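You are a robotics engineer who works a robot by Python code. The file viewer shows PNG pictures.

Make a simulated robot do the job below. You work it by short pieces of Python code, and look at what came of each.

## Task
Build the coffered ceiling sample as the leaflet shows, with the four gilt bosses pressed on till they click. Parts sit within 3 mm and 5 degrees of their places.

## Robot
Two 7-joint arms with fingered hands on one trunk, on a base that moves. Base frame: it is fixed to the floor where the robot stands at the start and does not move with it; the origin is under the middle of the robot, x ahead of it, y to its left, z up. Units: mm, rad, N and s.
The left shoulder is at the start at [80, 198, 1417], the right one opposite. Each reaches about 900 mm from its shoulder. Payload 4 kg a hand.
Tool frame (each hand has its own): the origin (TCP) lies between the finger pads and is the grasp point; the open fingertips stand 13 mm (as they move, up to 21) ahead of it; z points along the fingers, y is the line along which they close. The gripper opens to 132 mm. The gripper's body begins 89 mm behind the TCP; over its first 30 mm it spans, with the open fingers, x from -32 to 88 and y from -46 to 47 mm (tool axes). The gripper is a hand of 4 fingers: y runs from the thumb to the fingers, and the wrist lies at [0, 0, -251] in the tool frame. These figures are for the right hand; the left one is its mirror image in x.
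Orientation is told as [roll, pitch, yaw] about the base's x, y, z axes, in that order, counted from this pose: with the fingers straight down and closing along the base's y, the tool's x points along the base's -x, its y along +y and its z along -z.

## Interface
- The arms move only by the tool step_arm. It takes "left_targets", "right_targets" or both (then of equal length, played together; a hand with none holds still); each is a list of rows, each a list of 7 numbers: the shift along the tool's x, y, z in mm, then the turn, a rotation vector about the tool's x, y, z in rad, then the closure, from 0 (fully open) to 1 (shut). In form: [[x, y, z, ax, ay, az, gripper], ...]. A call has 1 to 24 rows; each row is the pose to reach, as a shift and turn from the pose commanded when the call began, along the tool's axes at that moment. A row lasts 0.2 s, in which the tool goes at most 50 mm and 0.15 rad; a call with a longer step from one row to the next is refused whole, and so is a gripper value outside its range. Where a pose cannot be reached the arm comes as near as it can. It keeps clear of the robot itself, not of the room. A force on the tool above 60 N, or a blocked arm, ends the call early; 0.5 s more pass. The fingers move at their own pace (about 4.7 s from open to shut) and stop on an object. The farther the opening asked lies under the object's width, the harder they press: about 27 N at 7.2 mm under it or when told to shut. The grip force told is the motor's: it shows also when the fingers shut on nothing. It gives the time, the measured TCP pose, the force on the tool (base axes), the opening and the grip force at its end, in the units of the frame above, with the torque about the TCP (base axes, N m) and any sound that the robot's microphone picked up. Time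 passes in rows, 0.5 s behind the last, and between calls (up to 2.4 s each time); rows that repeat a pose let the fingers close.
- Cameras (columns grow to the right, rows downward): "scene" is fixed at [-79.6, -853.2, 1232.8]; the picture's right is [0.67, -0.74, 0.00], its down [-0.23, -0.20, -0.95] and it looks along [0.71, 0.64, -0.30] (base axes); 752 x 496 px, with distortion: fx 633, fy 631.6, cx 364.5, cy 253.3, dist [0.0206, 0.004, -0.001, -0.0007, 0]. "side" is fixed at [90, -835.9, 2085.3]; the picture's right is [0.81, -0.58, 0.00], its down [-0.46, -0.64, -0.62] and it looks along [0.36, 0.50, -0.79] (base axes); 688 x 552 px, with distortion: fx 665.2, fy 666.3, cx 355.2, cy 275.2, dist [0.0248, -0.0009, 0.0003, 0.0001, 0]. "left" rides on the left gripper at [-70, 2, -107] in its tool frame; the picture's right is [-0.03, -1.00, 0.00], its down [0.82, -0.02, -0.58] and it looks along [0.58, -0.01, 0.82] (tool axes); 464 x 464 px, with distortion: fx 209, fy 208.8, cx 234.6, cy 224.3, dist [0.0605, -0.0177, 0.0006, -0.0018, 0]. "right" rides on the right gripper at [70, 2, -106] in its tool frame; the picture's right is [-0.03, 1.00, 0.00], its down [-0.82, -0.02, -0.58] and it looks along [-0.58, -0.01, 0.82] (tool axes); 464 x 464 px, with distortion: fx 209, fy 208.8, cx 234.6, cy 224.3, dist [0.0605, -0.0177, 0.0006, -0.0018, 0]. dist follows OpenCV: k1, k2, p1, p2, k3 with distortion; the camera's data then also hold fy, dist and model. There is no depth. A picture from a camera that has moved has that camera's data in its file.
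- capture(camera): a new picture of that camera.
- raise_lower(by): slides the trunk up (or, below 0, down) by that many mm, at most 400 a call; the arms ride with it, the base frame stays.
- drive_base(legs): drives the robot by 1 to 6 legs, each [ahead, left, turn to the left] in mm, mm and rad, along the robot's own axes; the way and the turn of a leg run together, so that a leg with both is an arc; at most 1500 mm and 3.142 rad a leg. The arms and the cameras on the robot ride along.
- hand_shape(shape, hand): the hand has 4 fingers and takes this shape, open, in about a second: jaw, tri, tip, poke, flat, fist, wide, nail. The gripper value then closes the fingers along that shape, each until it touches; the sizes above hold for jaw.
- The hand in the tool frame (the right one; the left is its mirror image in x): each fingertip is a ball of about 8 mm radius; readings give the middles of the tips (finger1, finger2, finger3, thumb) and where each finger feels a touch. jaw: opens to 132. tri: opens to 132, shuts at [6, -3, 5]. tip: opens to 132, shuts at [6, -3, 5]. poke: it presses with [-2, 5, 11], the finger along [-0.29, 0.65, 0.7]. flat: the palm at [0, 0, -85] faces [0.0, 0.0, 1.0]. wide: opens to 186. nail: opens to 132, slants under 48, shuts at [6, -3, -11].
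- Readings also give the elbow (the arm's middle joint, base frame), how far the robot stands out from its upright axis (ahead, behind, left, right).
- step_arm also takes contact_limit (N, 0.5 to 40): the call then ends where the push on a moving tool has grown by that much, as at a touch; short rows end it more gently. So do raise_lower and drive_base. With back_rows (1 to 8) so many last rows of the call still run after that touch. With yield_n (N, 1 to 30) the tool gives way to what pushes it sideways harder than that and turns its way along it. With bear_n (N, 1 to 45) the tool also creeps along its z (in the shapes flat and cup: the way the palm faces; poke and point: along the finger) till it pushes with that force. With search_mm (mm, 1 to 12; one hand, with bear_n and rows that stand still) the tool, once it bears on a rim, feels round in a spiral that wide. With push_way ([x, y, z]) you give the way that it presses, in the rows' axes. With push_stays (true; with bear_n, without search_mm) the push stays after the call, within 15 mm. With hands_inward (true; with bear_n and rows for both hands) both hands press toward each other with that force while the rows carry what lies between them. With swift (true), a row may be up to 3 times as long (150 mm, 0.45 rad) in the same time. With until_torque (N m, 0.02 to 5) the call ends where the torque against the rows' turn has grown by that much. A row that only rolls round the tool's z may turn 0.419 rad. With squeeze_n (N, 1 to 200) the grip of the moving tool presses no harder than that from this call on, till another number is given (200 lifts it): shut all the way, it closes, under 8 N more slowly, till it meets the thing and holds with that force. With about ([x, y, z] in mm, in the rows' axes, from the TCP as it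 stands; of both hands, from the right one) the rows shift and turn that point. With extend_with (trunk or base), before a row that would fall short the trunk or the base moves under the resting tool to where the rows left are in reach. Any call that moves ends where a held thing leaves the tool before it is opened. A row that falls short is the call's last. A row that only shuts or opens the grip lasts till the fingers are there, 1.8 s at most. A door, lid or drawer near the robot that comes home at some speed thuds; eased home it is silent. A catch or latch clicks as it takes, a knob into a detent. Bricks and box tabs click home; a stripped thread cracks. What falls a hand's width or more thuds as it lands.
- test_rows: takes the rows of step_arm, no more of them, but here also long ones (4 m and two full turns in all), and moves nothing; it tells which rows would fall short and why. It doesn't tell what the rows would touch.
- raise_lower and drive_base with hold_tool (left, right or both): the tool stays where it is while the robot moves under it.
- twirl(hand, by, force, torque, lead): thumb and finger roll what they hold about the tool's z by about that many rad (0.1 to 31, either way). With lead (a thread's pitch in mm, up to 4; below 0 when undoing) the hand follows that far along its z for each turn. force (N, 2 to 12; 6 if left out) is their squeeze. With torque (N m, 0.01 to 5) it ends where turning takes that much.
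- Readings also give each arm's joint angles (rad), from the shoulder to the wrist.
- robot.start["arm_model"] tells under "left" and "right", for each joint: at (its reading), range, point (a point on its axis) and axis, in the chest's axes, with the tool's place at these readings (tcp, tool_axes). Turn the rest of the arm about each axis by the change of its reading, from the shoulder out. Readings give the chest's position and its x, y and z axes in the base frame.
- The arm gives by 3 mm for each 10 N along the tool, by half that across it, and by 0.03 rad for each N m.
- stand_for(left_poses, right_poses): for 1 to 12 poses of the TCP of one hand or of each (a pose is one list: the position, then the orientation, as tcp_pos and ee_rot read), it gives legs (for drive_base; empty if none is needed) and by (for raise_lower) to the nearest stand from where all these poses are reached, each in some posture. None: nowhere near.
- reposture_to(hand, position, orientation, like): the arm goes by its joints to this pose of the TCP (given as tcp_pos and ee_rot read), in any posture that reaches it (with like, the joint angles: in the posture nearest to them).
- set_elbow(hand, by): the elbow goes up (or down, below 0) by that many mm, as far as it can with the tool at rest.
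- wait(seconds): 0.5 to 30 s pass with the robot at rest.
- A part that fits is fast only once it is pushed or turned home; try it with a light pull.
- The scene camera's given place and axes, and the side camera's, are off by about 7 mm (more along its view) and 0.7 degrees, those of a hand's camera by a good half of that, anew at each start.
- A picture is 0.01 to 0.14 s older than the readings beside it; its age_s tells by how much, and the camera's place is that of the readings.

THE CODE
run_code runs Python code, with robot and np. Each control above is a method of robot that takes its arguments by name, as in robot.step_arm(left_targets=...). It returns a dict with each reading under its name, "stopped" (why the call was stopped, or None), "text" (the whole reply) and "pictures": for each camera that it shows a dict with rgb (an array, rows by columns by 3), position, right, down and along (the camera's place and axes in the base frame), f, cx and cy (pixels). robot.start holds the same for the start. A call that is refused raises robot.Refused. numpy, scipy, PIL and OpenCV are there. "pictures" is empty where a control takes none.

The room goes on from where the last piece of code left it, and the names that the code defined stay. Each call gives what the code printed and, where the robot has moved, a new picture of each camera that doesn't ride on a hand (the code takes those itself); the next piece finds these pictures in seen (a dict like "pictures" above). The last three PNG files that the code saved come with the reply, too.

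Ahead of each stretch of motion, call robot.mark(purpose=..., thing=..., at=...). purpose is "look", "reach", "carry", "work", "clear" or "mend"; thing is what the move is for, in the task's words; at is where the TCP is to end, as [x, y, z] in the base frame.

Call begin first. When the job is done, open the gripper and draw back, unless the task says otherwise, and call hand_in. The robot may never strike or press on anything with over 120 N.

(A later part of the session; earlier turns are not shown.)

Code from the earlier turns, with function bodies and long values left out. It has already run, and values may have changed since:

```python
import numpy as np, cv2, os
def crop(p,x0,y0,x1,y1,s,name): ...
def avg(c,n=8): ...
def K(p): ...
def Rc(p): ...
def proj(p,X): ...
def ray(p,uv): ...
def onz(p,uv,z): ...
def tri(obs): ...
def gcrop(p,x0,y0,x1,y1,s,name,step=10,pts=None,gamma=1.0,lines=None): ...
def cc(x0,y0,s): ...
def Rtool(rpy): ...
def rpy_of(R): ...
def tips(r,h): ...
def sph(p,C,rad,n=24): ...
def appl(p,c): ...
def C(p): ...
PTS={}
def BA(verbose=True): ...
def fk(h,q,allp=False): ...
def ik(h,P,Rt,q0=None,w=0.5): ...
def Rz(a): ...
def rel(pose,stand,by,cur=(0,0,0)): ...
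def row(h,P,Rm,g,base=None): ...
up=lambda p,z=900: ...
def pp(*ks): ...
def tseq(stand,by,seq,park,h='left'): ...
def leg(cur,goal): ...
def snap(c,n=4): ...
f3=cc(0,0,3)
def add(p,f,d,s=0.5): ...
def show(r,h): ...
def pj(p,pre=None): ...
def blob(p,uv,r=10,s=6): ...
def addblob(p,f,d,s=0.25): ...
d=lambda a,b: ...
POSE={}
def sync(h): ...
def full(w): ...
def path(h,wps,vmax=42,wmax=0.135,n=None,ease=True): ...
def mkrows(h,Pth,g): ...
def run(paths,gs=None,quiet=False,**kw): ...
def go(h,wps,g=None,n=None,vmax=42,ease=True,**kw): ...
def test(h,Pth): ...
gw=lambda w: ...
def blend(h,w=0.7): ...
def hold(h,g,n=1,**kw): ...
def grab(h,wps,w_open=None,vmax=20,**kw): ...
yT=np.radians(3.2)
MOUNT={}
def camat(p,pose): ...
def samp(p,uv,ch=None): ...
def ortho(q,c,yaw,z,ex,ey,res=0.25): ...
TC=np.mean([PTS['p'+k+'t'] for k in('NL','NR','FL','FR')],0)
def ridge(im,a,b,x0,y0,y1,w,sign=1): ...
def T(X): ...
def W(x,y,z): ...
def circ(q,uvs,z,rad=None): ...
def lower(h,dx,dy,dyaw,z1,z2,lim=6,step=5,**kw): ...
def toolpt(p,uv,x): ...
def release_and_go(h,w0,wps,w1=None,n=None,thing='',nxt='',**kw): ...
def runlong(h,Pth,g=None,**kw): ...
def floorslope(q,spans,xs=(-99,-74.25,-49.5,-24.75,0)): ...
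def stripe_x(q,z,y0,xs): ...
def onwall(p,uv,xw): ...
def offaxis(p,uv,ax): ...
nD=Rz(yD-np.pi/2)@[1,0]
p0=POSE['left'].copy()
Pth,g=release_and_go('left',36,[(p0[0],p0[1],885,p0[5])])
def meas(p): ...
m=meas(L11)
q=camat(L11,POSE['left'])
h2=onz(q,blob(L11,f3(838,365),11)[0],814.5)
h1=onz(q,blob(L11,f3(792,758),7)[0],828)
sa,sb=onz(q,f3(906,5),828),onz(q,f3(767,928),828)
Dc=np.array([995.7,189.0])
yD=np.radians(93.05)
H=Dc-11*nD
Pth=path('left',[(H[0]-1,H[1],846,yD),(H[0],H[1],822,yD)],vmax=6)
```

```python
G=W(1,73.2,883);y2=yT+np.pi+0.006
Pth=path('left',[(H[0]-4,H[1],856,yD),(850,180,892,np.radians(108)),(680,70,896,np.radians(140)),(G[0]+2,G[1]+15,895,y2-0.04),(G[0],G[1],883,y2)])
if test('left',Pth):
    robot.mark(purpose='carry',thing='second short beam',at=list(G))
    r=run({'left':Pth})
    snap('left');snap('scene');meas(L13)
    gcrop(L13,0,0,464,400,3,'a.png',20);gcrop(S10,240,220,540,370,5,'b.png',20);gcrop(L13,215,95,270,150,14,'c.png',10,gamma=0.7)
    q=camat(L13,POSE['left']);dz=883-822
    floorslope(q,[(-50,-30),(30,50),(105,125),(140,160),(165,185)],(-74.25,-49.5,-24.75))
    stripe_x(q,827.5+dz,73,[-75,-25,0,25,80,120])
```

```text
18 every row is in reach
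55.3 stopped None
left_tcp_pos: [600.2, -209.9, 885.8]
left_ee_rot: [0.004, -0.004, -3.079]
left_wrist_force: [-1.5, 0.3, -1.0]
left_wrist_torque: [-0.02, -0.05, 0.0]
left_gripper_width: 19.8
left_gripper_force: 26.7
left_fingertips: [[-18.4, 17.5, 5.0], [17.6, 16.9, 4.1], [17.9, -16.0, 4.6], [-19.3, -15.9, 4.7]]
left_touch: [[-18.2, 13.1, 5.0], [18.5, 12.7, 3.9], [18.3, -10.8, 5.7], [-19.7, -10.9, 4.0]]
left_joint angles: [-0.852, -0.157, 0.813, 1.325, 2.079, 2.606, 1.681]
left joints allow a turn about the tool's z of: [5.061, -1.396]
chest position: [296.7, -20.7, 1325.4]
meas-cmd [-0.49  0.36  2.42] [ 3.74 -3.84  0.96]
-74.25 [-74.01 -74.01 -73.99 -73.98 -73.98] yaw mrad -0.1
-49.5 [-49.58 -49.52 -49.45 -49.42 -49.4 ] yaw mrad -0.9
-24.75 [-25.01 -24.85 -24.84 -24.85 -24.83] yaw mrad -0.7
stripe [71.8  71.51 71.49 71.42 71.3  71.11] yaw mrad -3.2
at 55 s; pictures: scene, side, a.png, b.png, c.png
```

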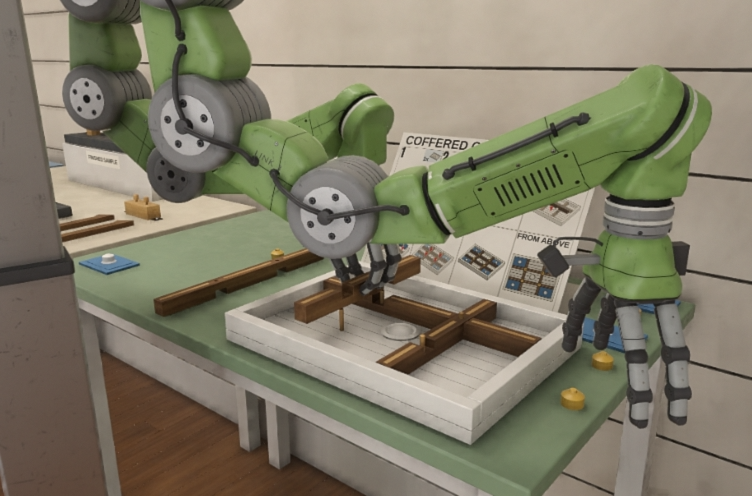

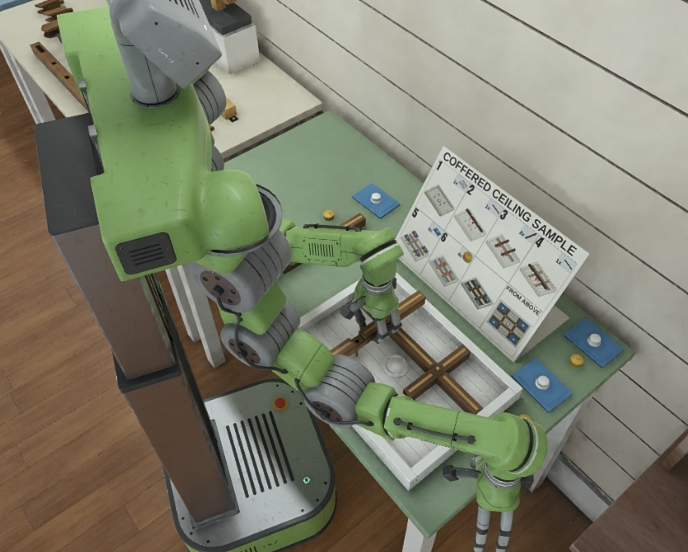

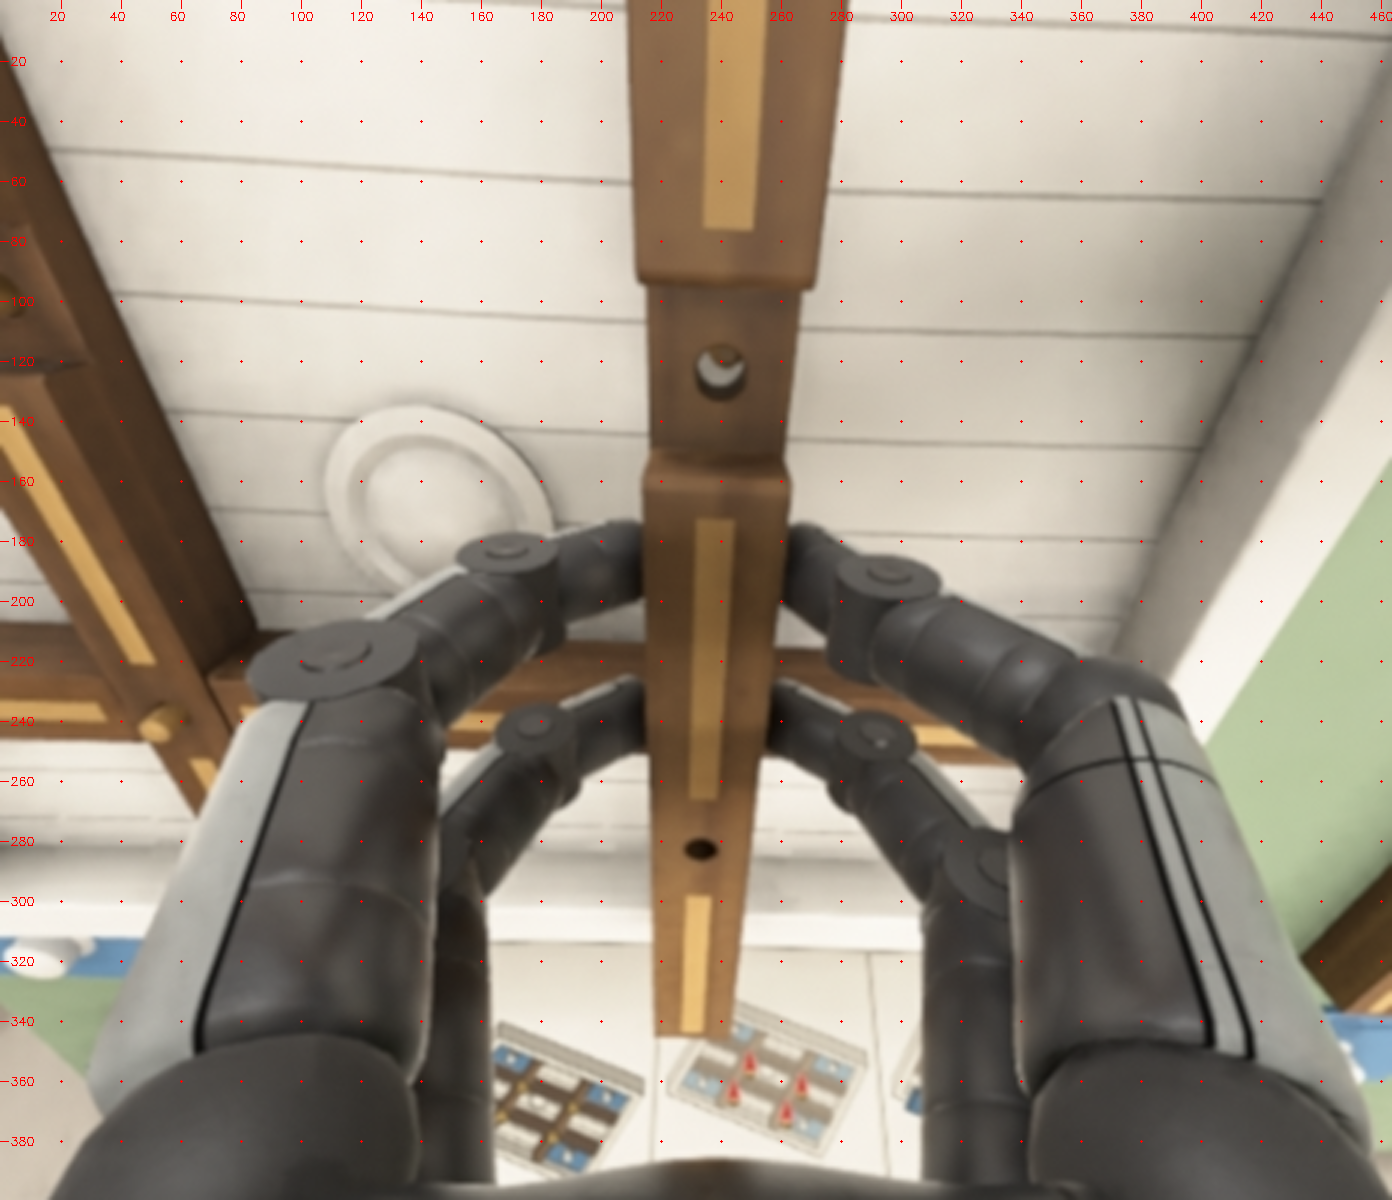

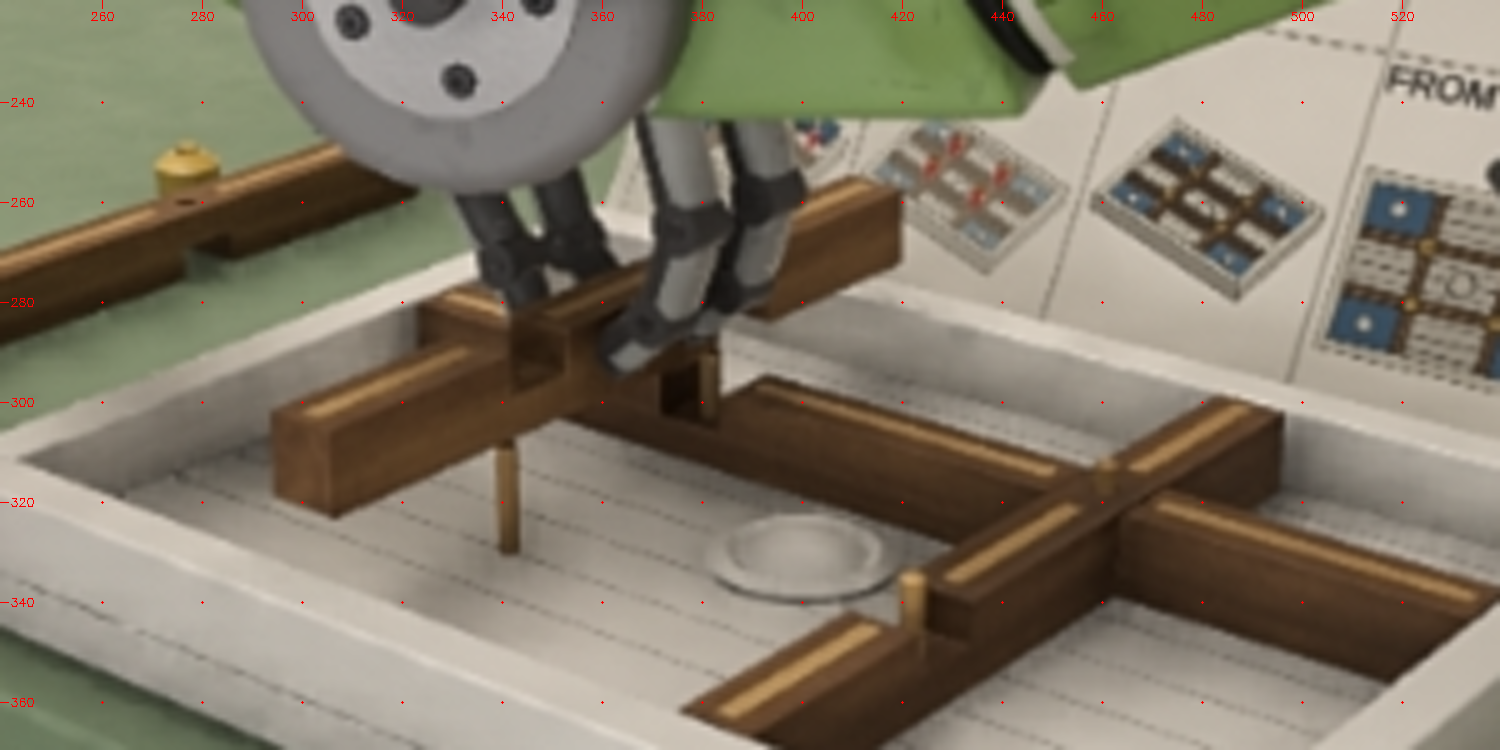

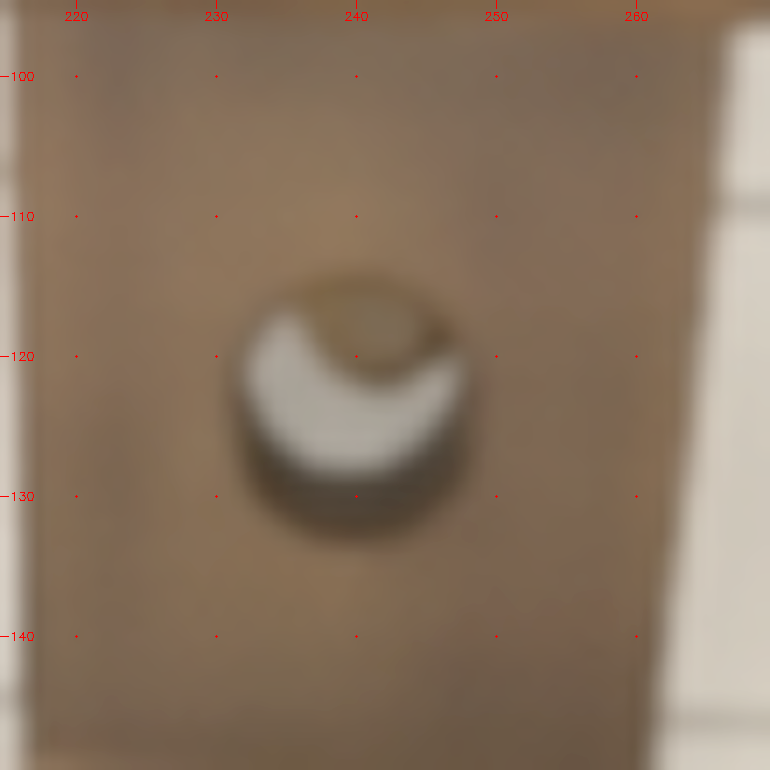

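```python
z_=cc(215,95,14)
hb=circ(q,[z_(*u) for u in [(352,270),(226,400),(478,405),(350,547),(265,510),(440,510)]],814+dz)
hb2=circ(q,[z_(*u) for u in [(240,375),(468,372),(350,480),(272,445),(432,445)]],803+dz,4.25)
pn=circ(q,[z_(*u) for u in [(297,315),(322,362),(382,392),(425,380),(455,352)]],852.5,3.7)
print(hb,hb2,pn,T(onz(q,z_(387,318),855)))
dd=pn[:2]-(hb[:2]+hb2[:2])/2;print(dd)
if np.abs(dd).max()<3:
    robot.mark(purpose='carry',thing='second short beam',at=list(W(1+dd[0],73.2+dd[1],839)))
    r=lower('left',dd[0],dd[1]+0.1,0.002,877,832,lim=7)
    snap('left');snap('scene');snap('side');meas(L14)
    gcrop(L14,0,0,464,400,3,'a.png',20);gcrop(S11,140,220,590,390,3,'b.png',20)
```

```text
[-48.73  71.81   4.39] [-48.71  72.02   4.  ] [-49.46  73.45   4.  ] [-48.82  73.5  855.  ]
[-0.74  1.53]
58.2 stopped stopped in row 11 (left hand): the force on the tool changed by as much as was asked; the commanded pose now lies on the row's line, as far along as the tool got
left_tcp_pos: [597.7, -208.7, 840.6]
left_ee_rot: [0.004, -0.004, -3.079]
left_wrist_force: [0.6, -0.3, -1.8]
left_wrist_torque: [-0.01, -0.02, 0.01]
left_gripper_width: 20.3
left_gripper_force: 27.1
left_fingertips: [[-18.4, 17.5, 5.0], [17.6, 16.9, 4.1], [17.9, -16.0, 4.6], [-19.3, -15.9, 4.7]]
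left_touch: [[-17.7, 12.2, 5.2], [17.6, 12.0, 4.6], [18.3, -11.7, 5.0], [-18.6, -11.0, 4.3]]
left_joint angles: [-0.855, -0.11, 0.63, 1.37, 2.224, 2.417, 1.829]
left joints allow a turn about the tool's z of: [5.061, -1.222]
chest position: [296.9, -20.8, 1325.3]
stopped in row 11 (left hand): the force on the tool changed by as much as was asked; the commanded pose now lies on the row's line, as far along as the tool got
meas-cmd [-1.65 -0.02 -0.1 ] [ 4.19 -3.32 -1.8 ]
at 58 s; pictures: scene, side, a.png, b.png
```

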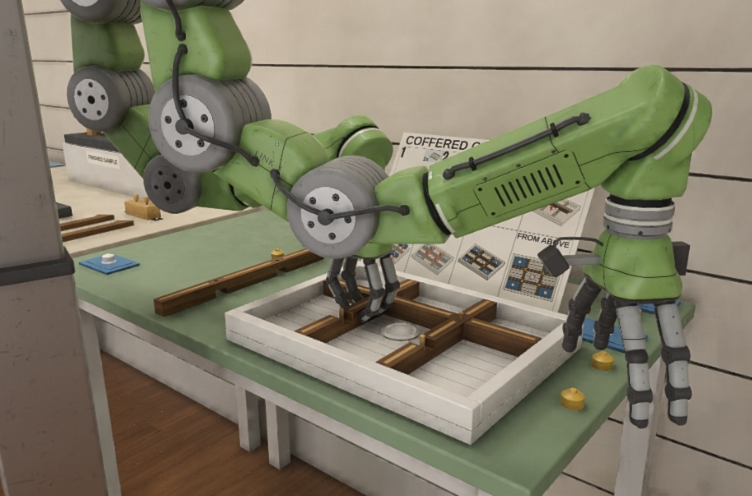

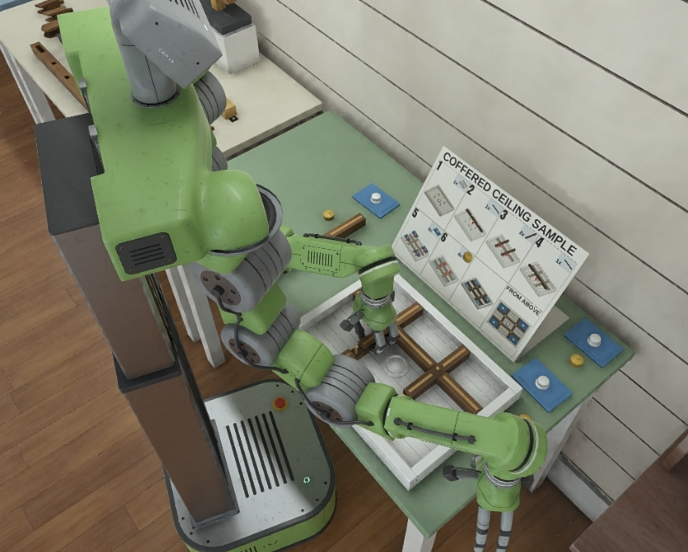

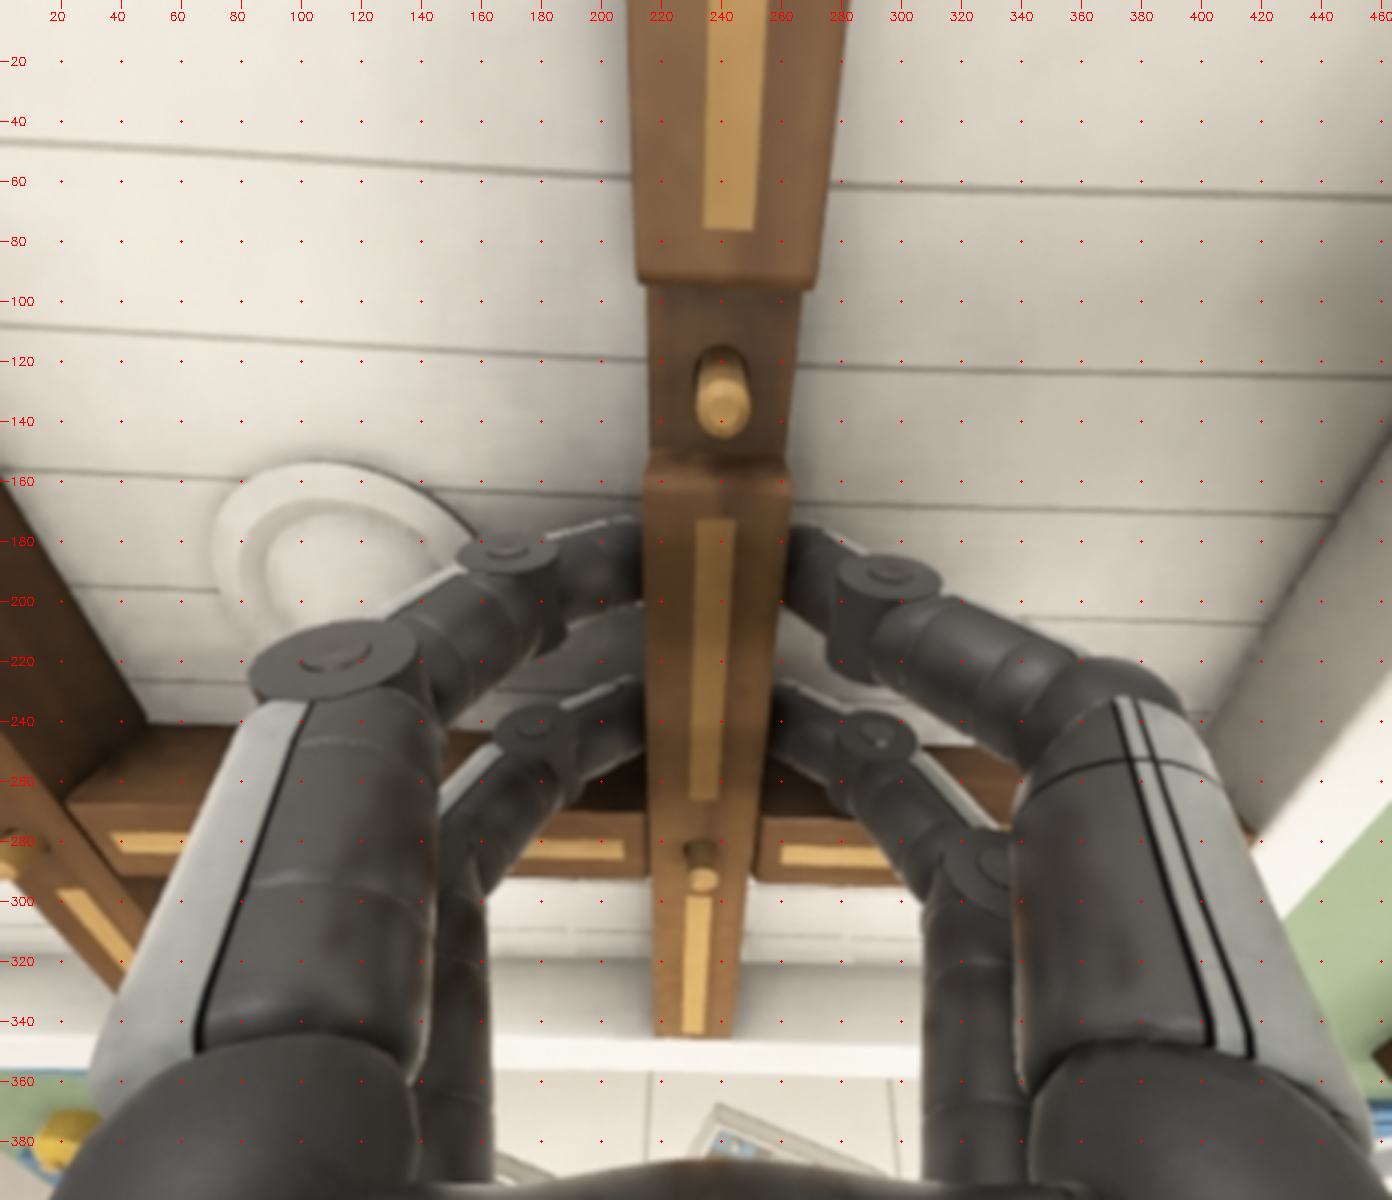

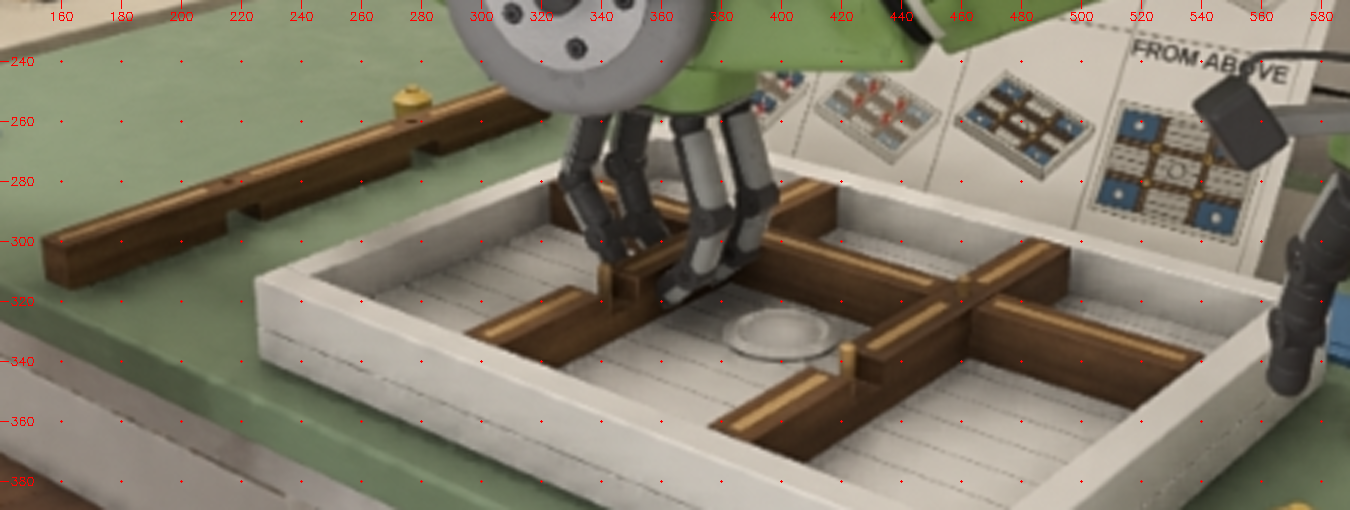

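```python
POSE['left'][3:5]=[0.003,-0.0025]
Bc=(PTS['B_h1']+PTS['B_h2'])/2-[0,1,0];yB=np.radians(183.15)
p0=POSE['left'].copy()
robot.mark(purpose='clear',thing='second short beam',at=[p0[0],p0[1],880])
Pth,g=release_and_go('left',38,[(p0[0],p0[1],880,p0[5])]);r=run({'left':Pth},{'left':g},quiet=True)
Pth=path('left',[(Bc[0]-2,Bc[1]-70,884,yB),(Bc[0],Bc[1],852,yB)])
if test('left',Pth):
    robot.mark(purpose='reach',thing='long beam with notches below',at=[Bc[0],Bc[1],852])
    r=run({'left':Pth},{'left':gw(44)})
    snap('left');m=meas(L15);q=camat(L15,POSE['left'])
    gcrop(L15,0,0,464,400,3,'a.png',20,pts=proj(q,[PTS['B_h1'],PTS['B_h2']]))
    for k,rr in(('B_h1',16),('B_h2',7)): print(onz(q,blob(L15,proj(q,PTS[k])[0],rr)[0],828),PTS[k])
```

```text
9 every row is in reach
62.3 stopped None
left_tcp_pos: [609.8, 105.9, 854.2]
left_ee_rot: [-0.002, 0.0, -3.091]
left_wrist_force: [0.3, 0.3, 0.6]
left_wrist_torque: [0.02, -0.01, 0.0]
left_gripper_width: 45.7
left_gripper_force: 0.0
left_fingertips: [[-18.6, 29.8, 5.4], [17.5, 30.5, 5.5], [18.2, -30.0, 5.3], [-19.2, -30.0, 4.9]]
left_joint angles: [0.023, -0.939, 0.853, 1.93, 2.276, 2.337, 0.995]
left joints allow a turn about the tool's z of: [4.014, -2.269]
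chest position: [296.7, -21.2, 1326.2]
meas-cmd [-0.86  0.19  1.71] [-0.73  0.18 -3.46]
[537.33  99.08 828.  ] [534.65 102.25 827.59]
[685.82 107.62 828.  ] [684.81 110.37 827.65]
at 62 s; pictures: scene, side, a.png
```

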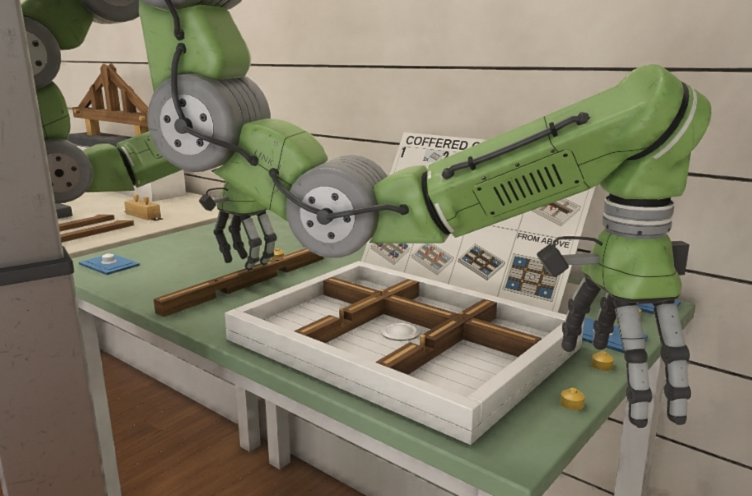

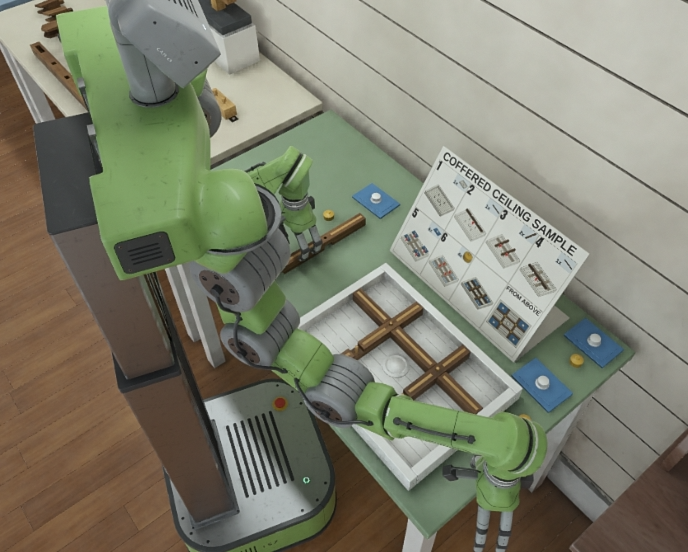

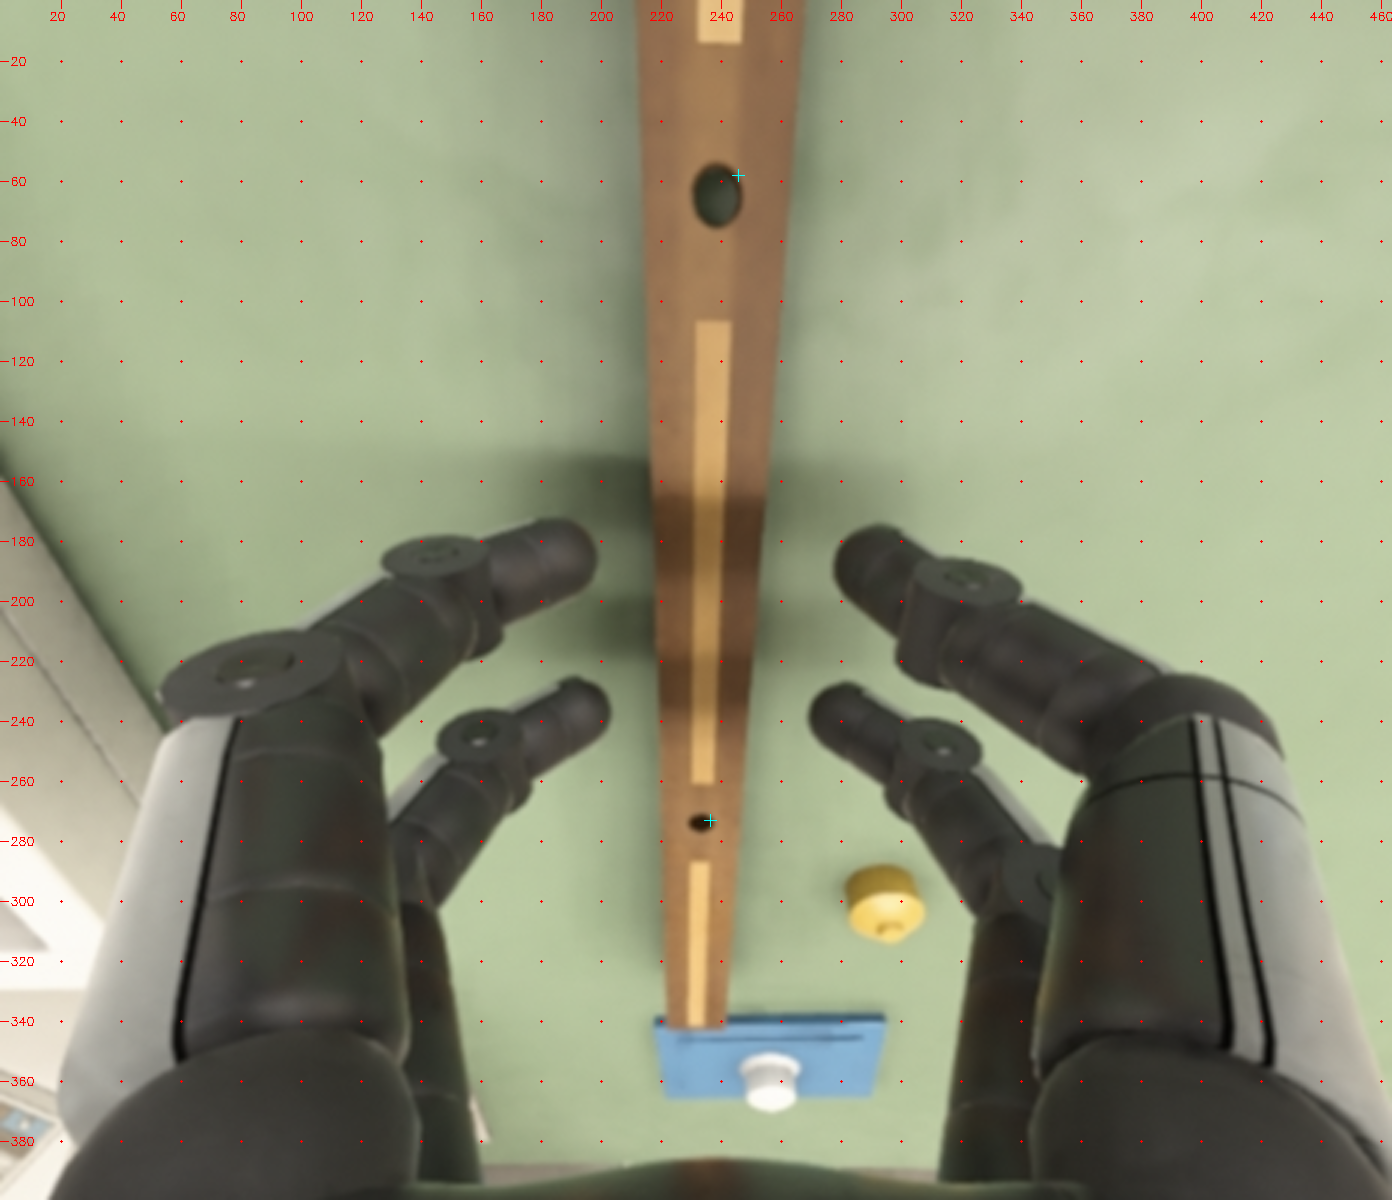

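```python
Bc=np.array([611,104.3])
robot.mark(purpose='reach',thing='long beam with notches below',at=[Bc[0],Bc[1],821])
r=grab('left',[(Bc[0],Bc[1],820.5,yB+0.002)])
G=W(-50,-2,871);y3=yT+np.pi/2+0.004
if 18<r['left_gripper_width']<25:
    Pth=path('left',[(Bc[0],Bc[1],856,yB),(Bc[0]-6,Bc[1]-30,890,yB-0.12),(G[0]+1,G[1]+8,890,y3+0.03),(G[0],G[1],871,y3)])
    if test('left',Pth):
        robot.mark(purpose='carry',thing='long beam with notches below',at=list(G))
        r=run({'left':Pth})
        snap('left');snap('scene');meas(L16)
        gcrop(L16,0,0,464,400,3,'a.png',20);gcrop(S12,240,220,540,390,5,'b.png',20);gcrop(L16,215,25,270,90,14,'c.png',10,gamma=0.7)
        q=camat(L16,POSE['left']);dz=871-821.5
        im2,a2,b2=ortho(q,TC,yT,827.5+dz,(-70,-30),(-210,100))
        v=np.array([(y,ridge(im2,a2,b2,-50,y-8,y+8,7)) for y in (35,10,-20,-45,-110,-140,-175)]);print(v[:,1],-1000*np.polyfit(v[:,0],v[:,1],1)[0])
        floorslope(q,[(-185,-165),(-160,-140),(30,50)],(-74.25,-24.75))
```

```text
65.2 stopped None
left_tcp_pos: [610.7, 104.0, 819.7]
left_ee_rot: [-0.003, 0.0, -3.089]
left_wrist_force: [-0.4, 0.0, -0.9]
left_mean force: [0.08, 0.19, 0.0]
left_wrist_torque: [0.02, 0.0, -0.03]
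left_gripper_width: 21.2
left_gripper_force: 27.0
left_fingertips: [[-17.7, 16.3, 4.5], [17.8, 15.9, 5.4], [18.0, -16.9, 4.6], [-17.9, -15.7, 3.9]]
left_touch: [[-18.2, 12.1, 4.8], [18.2, 12.5, 5.8], [17.9, -12.0, 3.7], [-17.6, -11.6, 4.0]]
left_joint angles: [0.016, -0.871, 0.74, 1.899, 2.356, 2.21, 1.086]
left joints allow a turn about the tool's z of: [4.189, -1.92]
chest position: [296.9, -21.1, 1326.1]
15 every row is in reach
68.7 stopped None
left_tcp_pos: [553.1, -288.5, 871.2]
left_ee_rot: [0.001, -0.006, 1.632]
left_wrist_force: [-0.2, -0.2, -1.6]
left_wrist_torque: [-0.03, 0.0, -0.03]
left_gripper_width: 21.2
left_gripper_force: 26.8
left_fingertips: [[-17.7, 16.3, 4.5], [17.8, 15.9, 5.4], [18.0, -16.9, 4.6], [-17.9, -15.7, 3.9]]
left_touch: [[-17.7, 12.4, 4.3], [17.3, 11.8, 4.6], [18.5, -11.3, 3.2], [-18.4, -11.3, 3.6]]
left_joint angles: [-1.025, 0.007, 0.867, 0.96, 2.281, 2.325, 0.489]
left joints allow a turn about the tool's z of: [3.665, -2.618]
chest position: [298.1, -22.3, 1327.9]
meas-cmd [-0.39 -0.69  0.74] [ 0.46 -5.3   1.46]
[-51.44 -51.1  -50.69 -50.35 -49.47 -49.11 -48.7 ] 13.145195514677873
-74.25 [-76.51 -76.49 -75.53] yaw mrad -4.7
-24.75 [-29.5  -29.5  -26.48] yaw mrad -14.7
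at 69 s; pictures: scene, side, a.png, b.png, c.png
```

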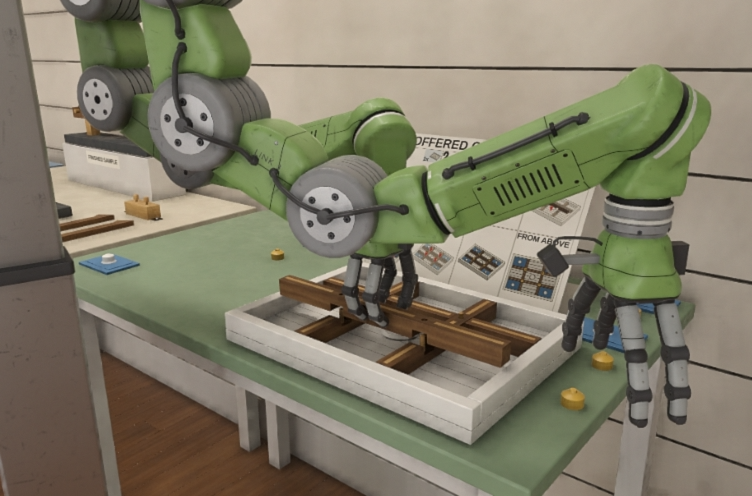

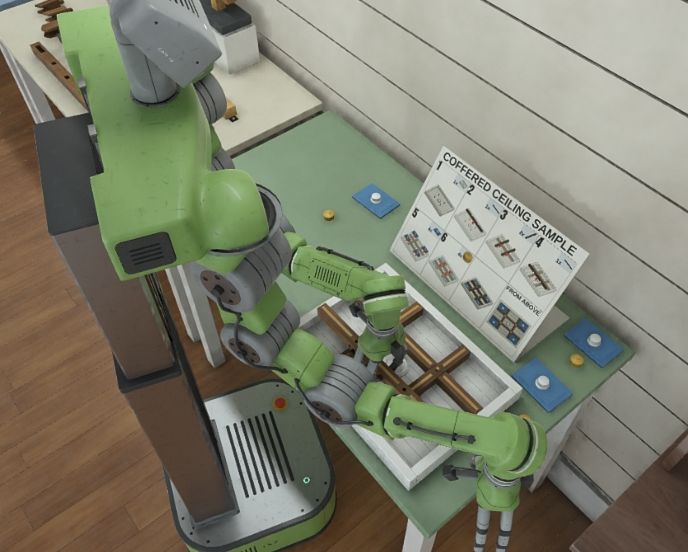

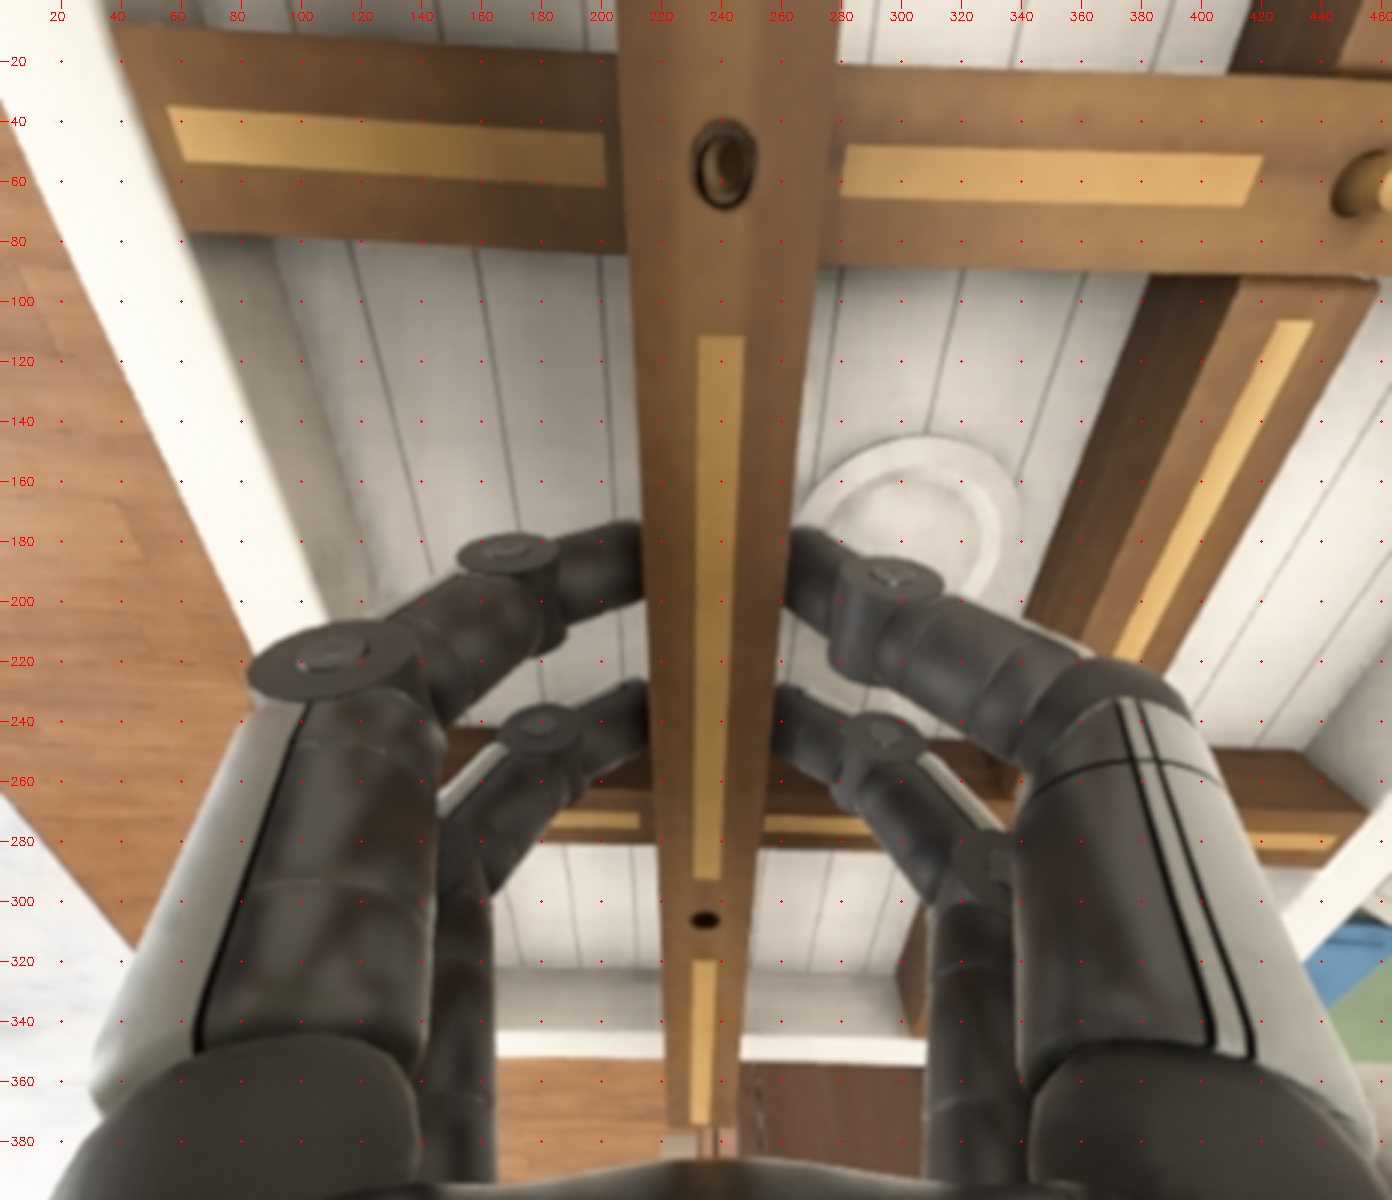

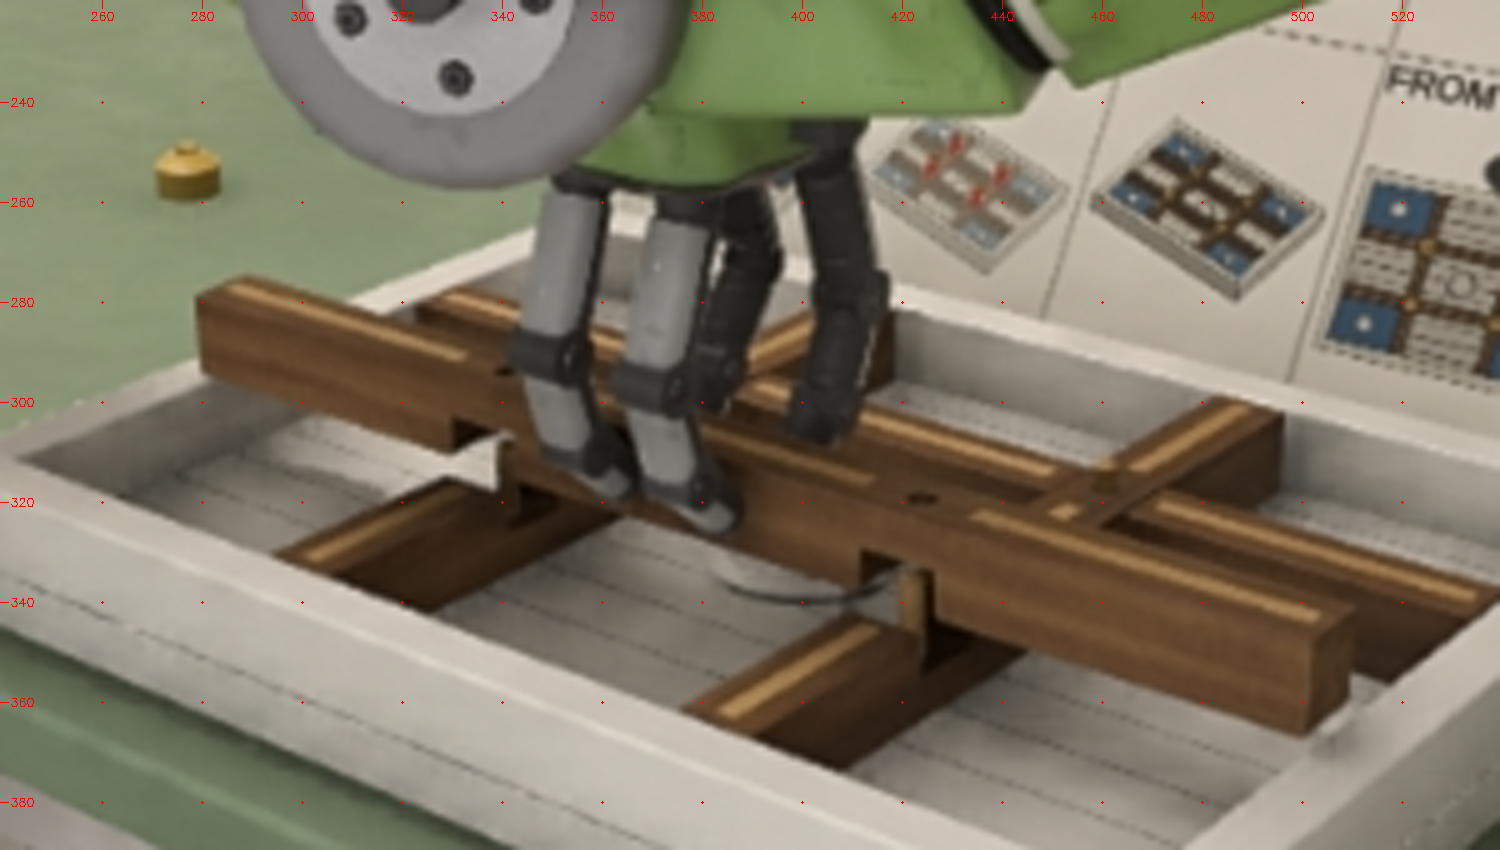

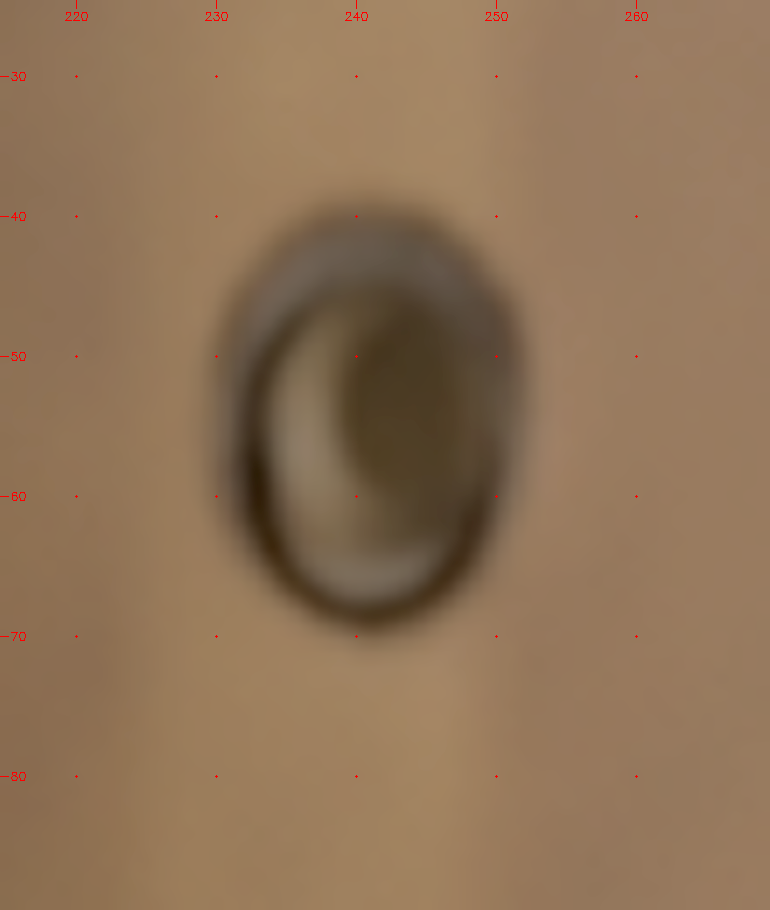

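```python
z_=cc(215,25,14)
hb=circ(q,[z_(*u) for u in [(372,198),(212,420),(534,410),(368,640),(258,262),(490,265),(255,590),(490,575)]],827.5+dz)
print(hb,'pin',T(onz(q,z_(402,408),857)),circ(q,[z_(*u) for u in [(275,420),(395,565),(310,520)]],854.5,3.7))
floorslope(q,[(-185,-165),(-160,-140),(-135,-120),(0,20),(30,50)],(-76,))
floorslope(q,[(-185,-165),(-160,-140),(-135,-120),(36,52)],(-2,))
floorslope(q,[(-185,-165),(-160,-140),(28,52)],(23,))
print([T(onz(q,f3(*u),845.5)) for u in[(640,821),(765,825),(604,160),(843,171)]])
```

```text
[-52.03  72.38   4.28] pin [-50.76  74.03 857.  ] [-51.    74.06   4.  ]
-76 [-76.56 -76.54 -76.71 -75.99 -75.9 ] yaw mrad -3.5
-2 [-1.91 -1.75 -1.93 -1.72] yaw mrad -0.7
23 [23.2  23.21 23.03] yaw mrad 0.8
[array([-69.9 , -79.67, 845.5 ]), array([-31.94, -80.16, 845.5 ]), array([-70.53,  74.31, 845.5 ]), array([-32.53,  74.09, 845.5 ])]
at 69 s; pictures: none, as the robot has not moved
```

```python
robot.mark(purpose='carry',thing='long beam with notches below',at=list(W(-50,-0.5,838)))
r=lower('left',0,1.5,-0.0125,868,832,lim=7)
snap('left');snap('scene');snap('side');meas(L17)
gcrop(L17,0,0,464,400,3,'a.png',20);gcrop(S13,240,220,560,390,4,'b.png',20)
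```

```text
71.3 stopped stopped in row 10 (left hand): the force on the tool changed by as much as was asked; the commanded pose now lies on the row's line, as far along as the tool got
left_tcp_pos: [553.4, -286.8, 840.1]
left_ee_rot: [0.004, 0.0, 1.621]
left_wrist_force: [0.8, 0.8, -1.2]
left_wrist_torque: [-0.04, 0.03, -0.04]
left_gripper_width: 21.2
left_gripper_force: 27.0
left_fingertips: [[-17.7, 16.3, 4.5], [17.8, 15.9, 5.4], [18.0, -16.9, 4.6], [-18.5, -16.6, 3.9]]
left_touch: [[-17.6, 12.2, 3.7], [17.5, 12.2, 4.8], [18.2, -12.1, 3.6], [-18.4, -12.0, 4.3]]
left_joint angles: [-1.023, 0.023, 0.77, 0.976, 2.361, 2.21, 0.552]
left joints allow a turn about the tool's z of: [3.665, -2.443]
chest position: [298.2, -22.3, 1327.9]
stopped in row 10 (left hand): the force on the tool changed by as much as was asked; the commanded pose now lies on the row's line, as far along as the tool got
meas-cmd [-0.9  -0.4   0.39] [ 5.   -0.77  2.93]
at 71 s; pictures: scene, side, a.png, b.png
```

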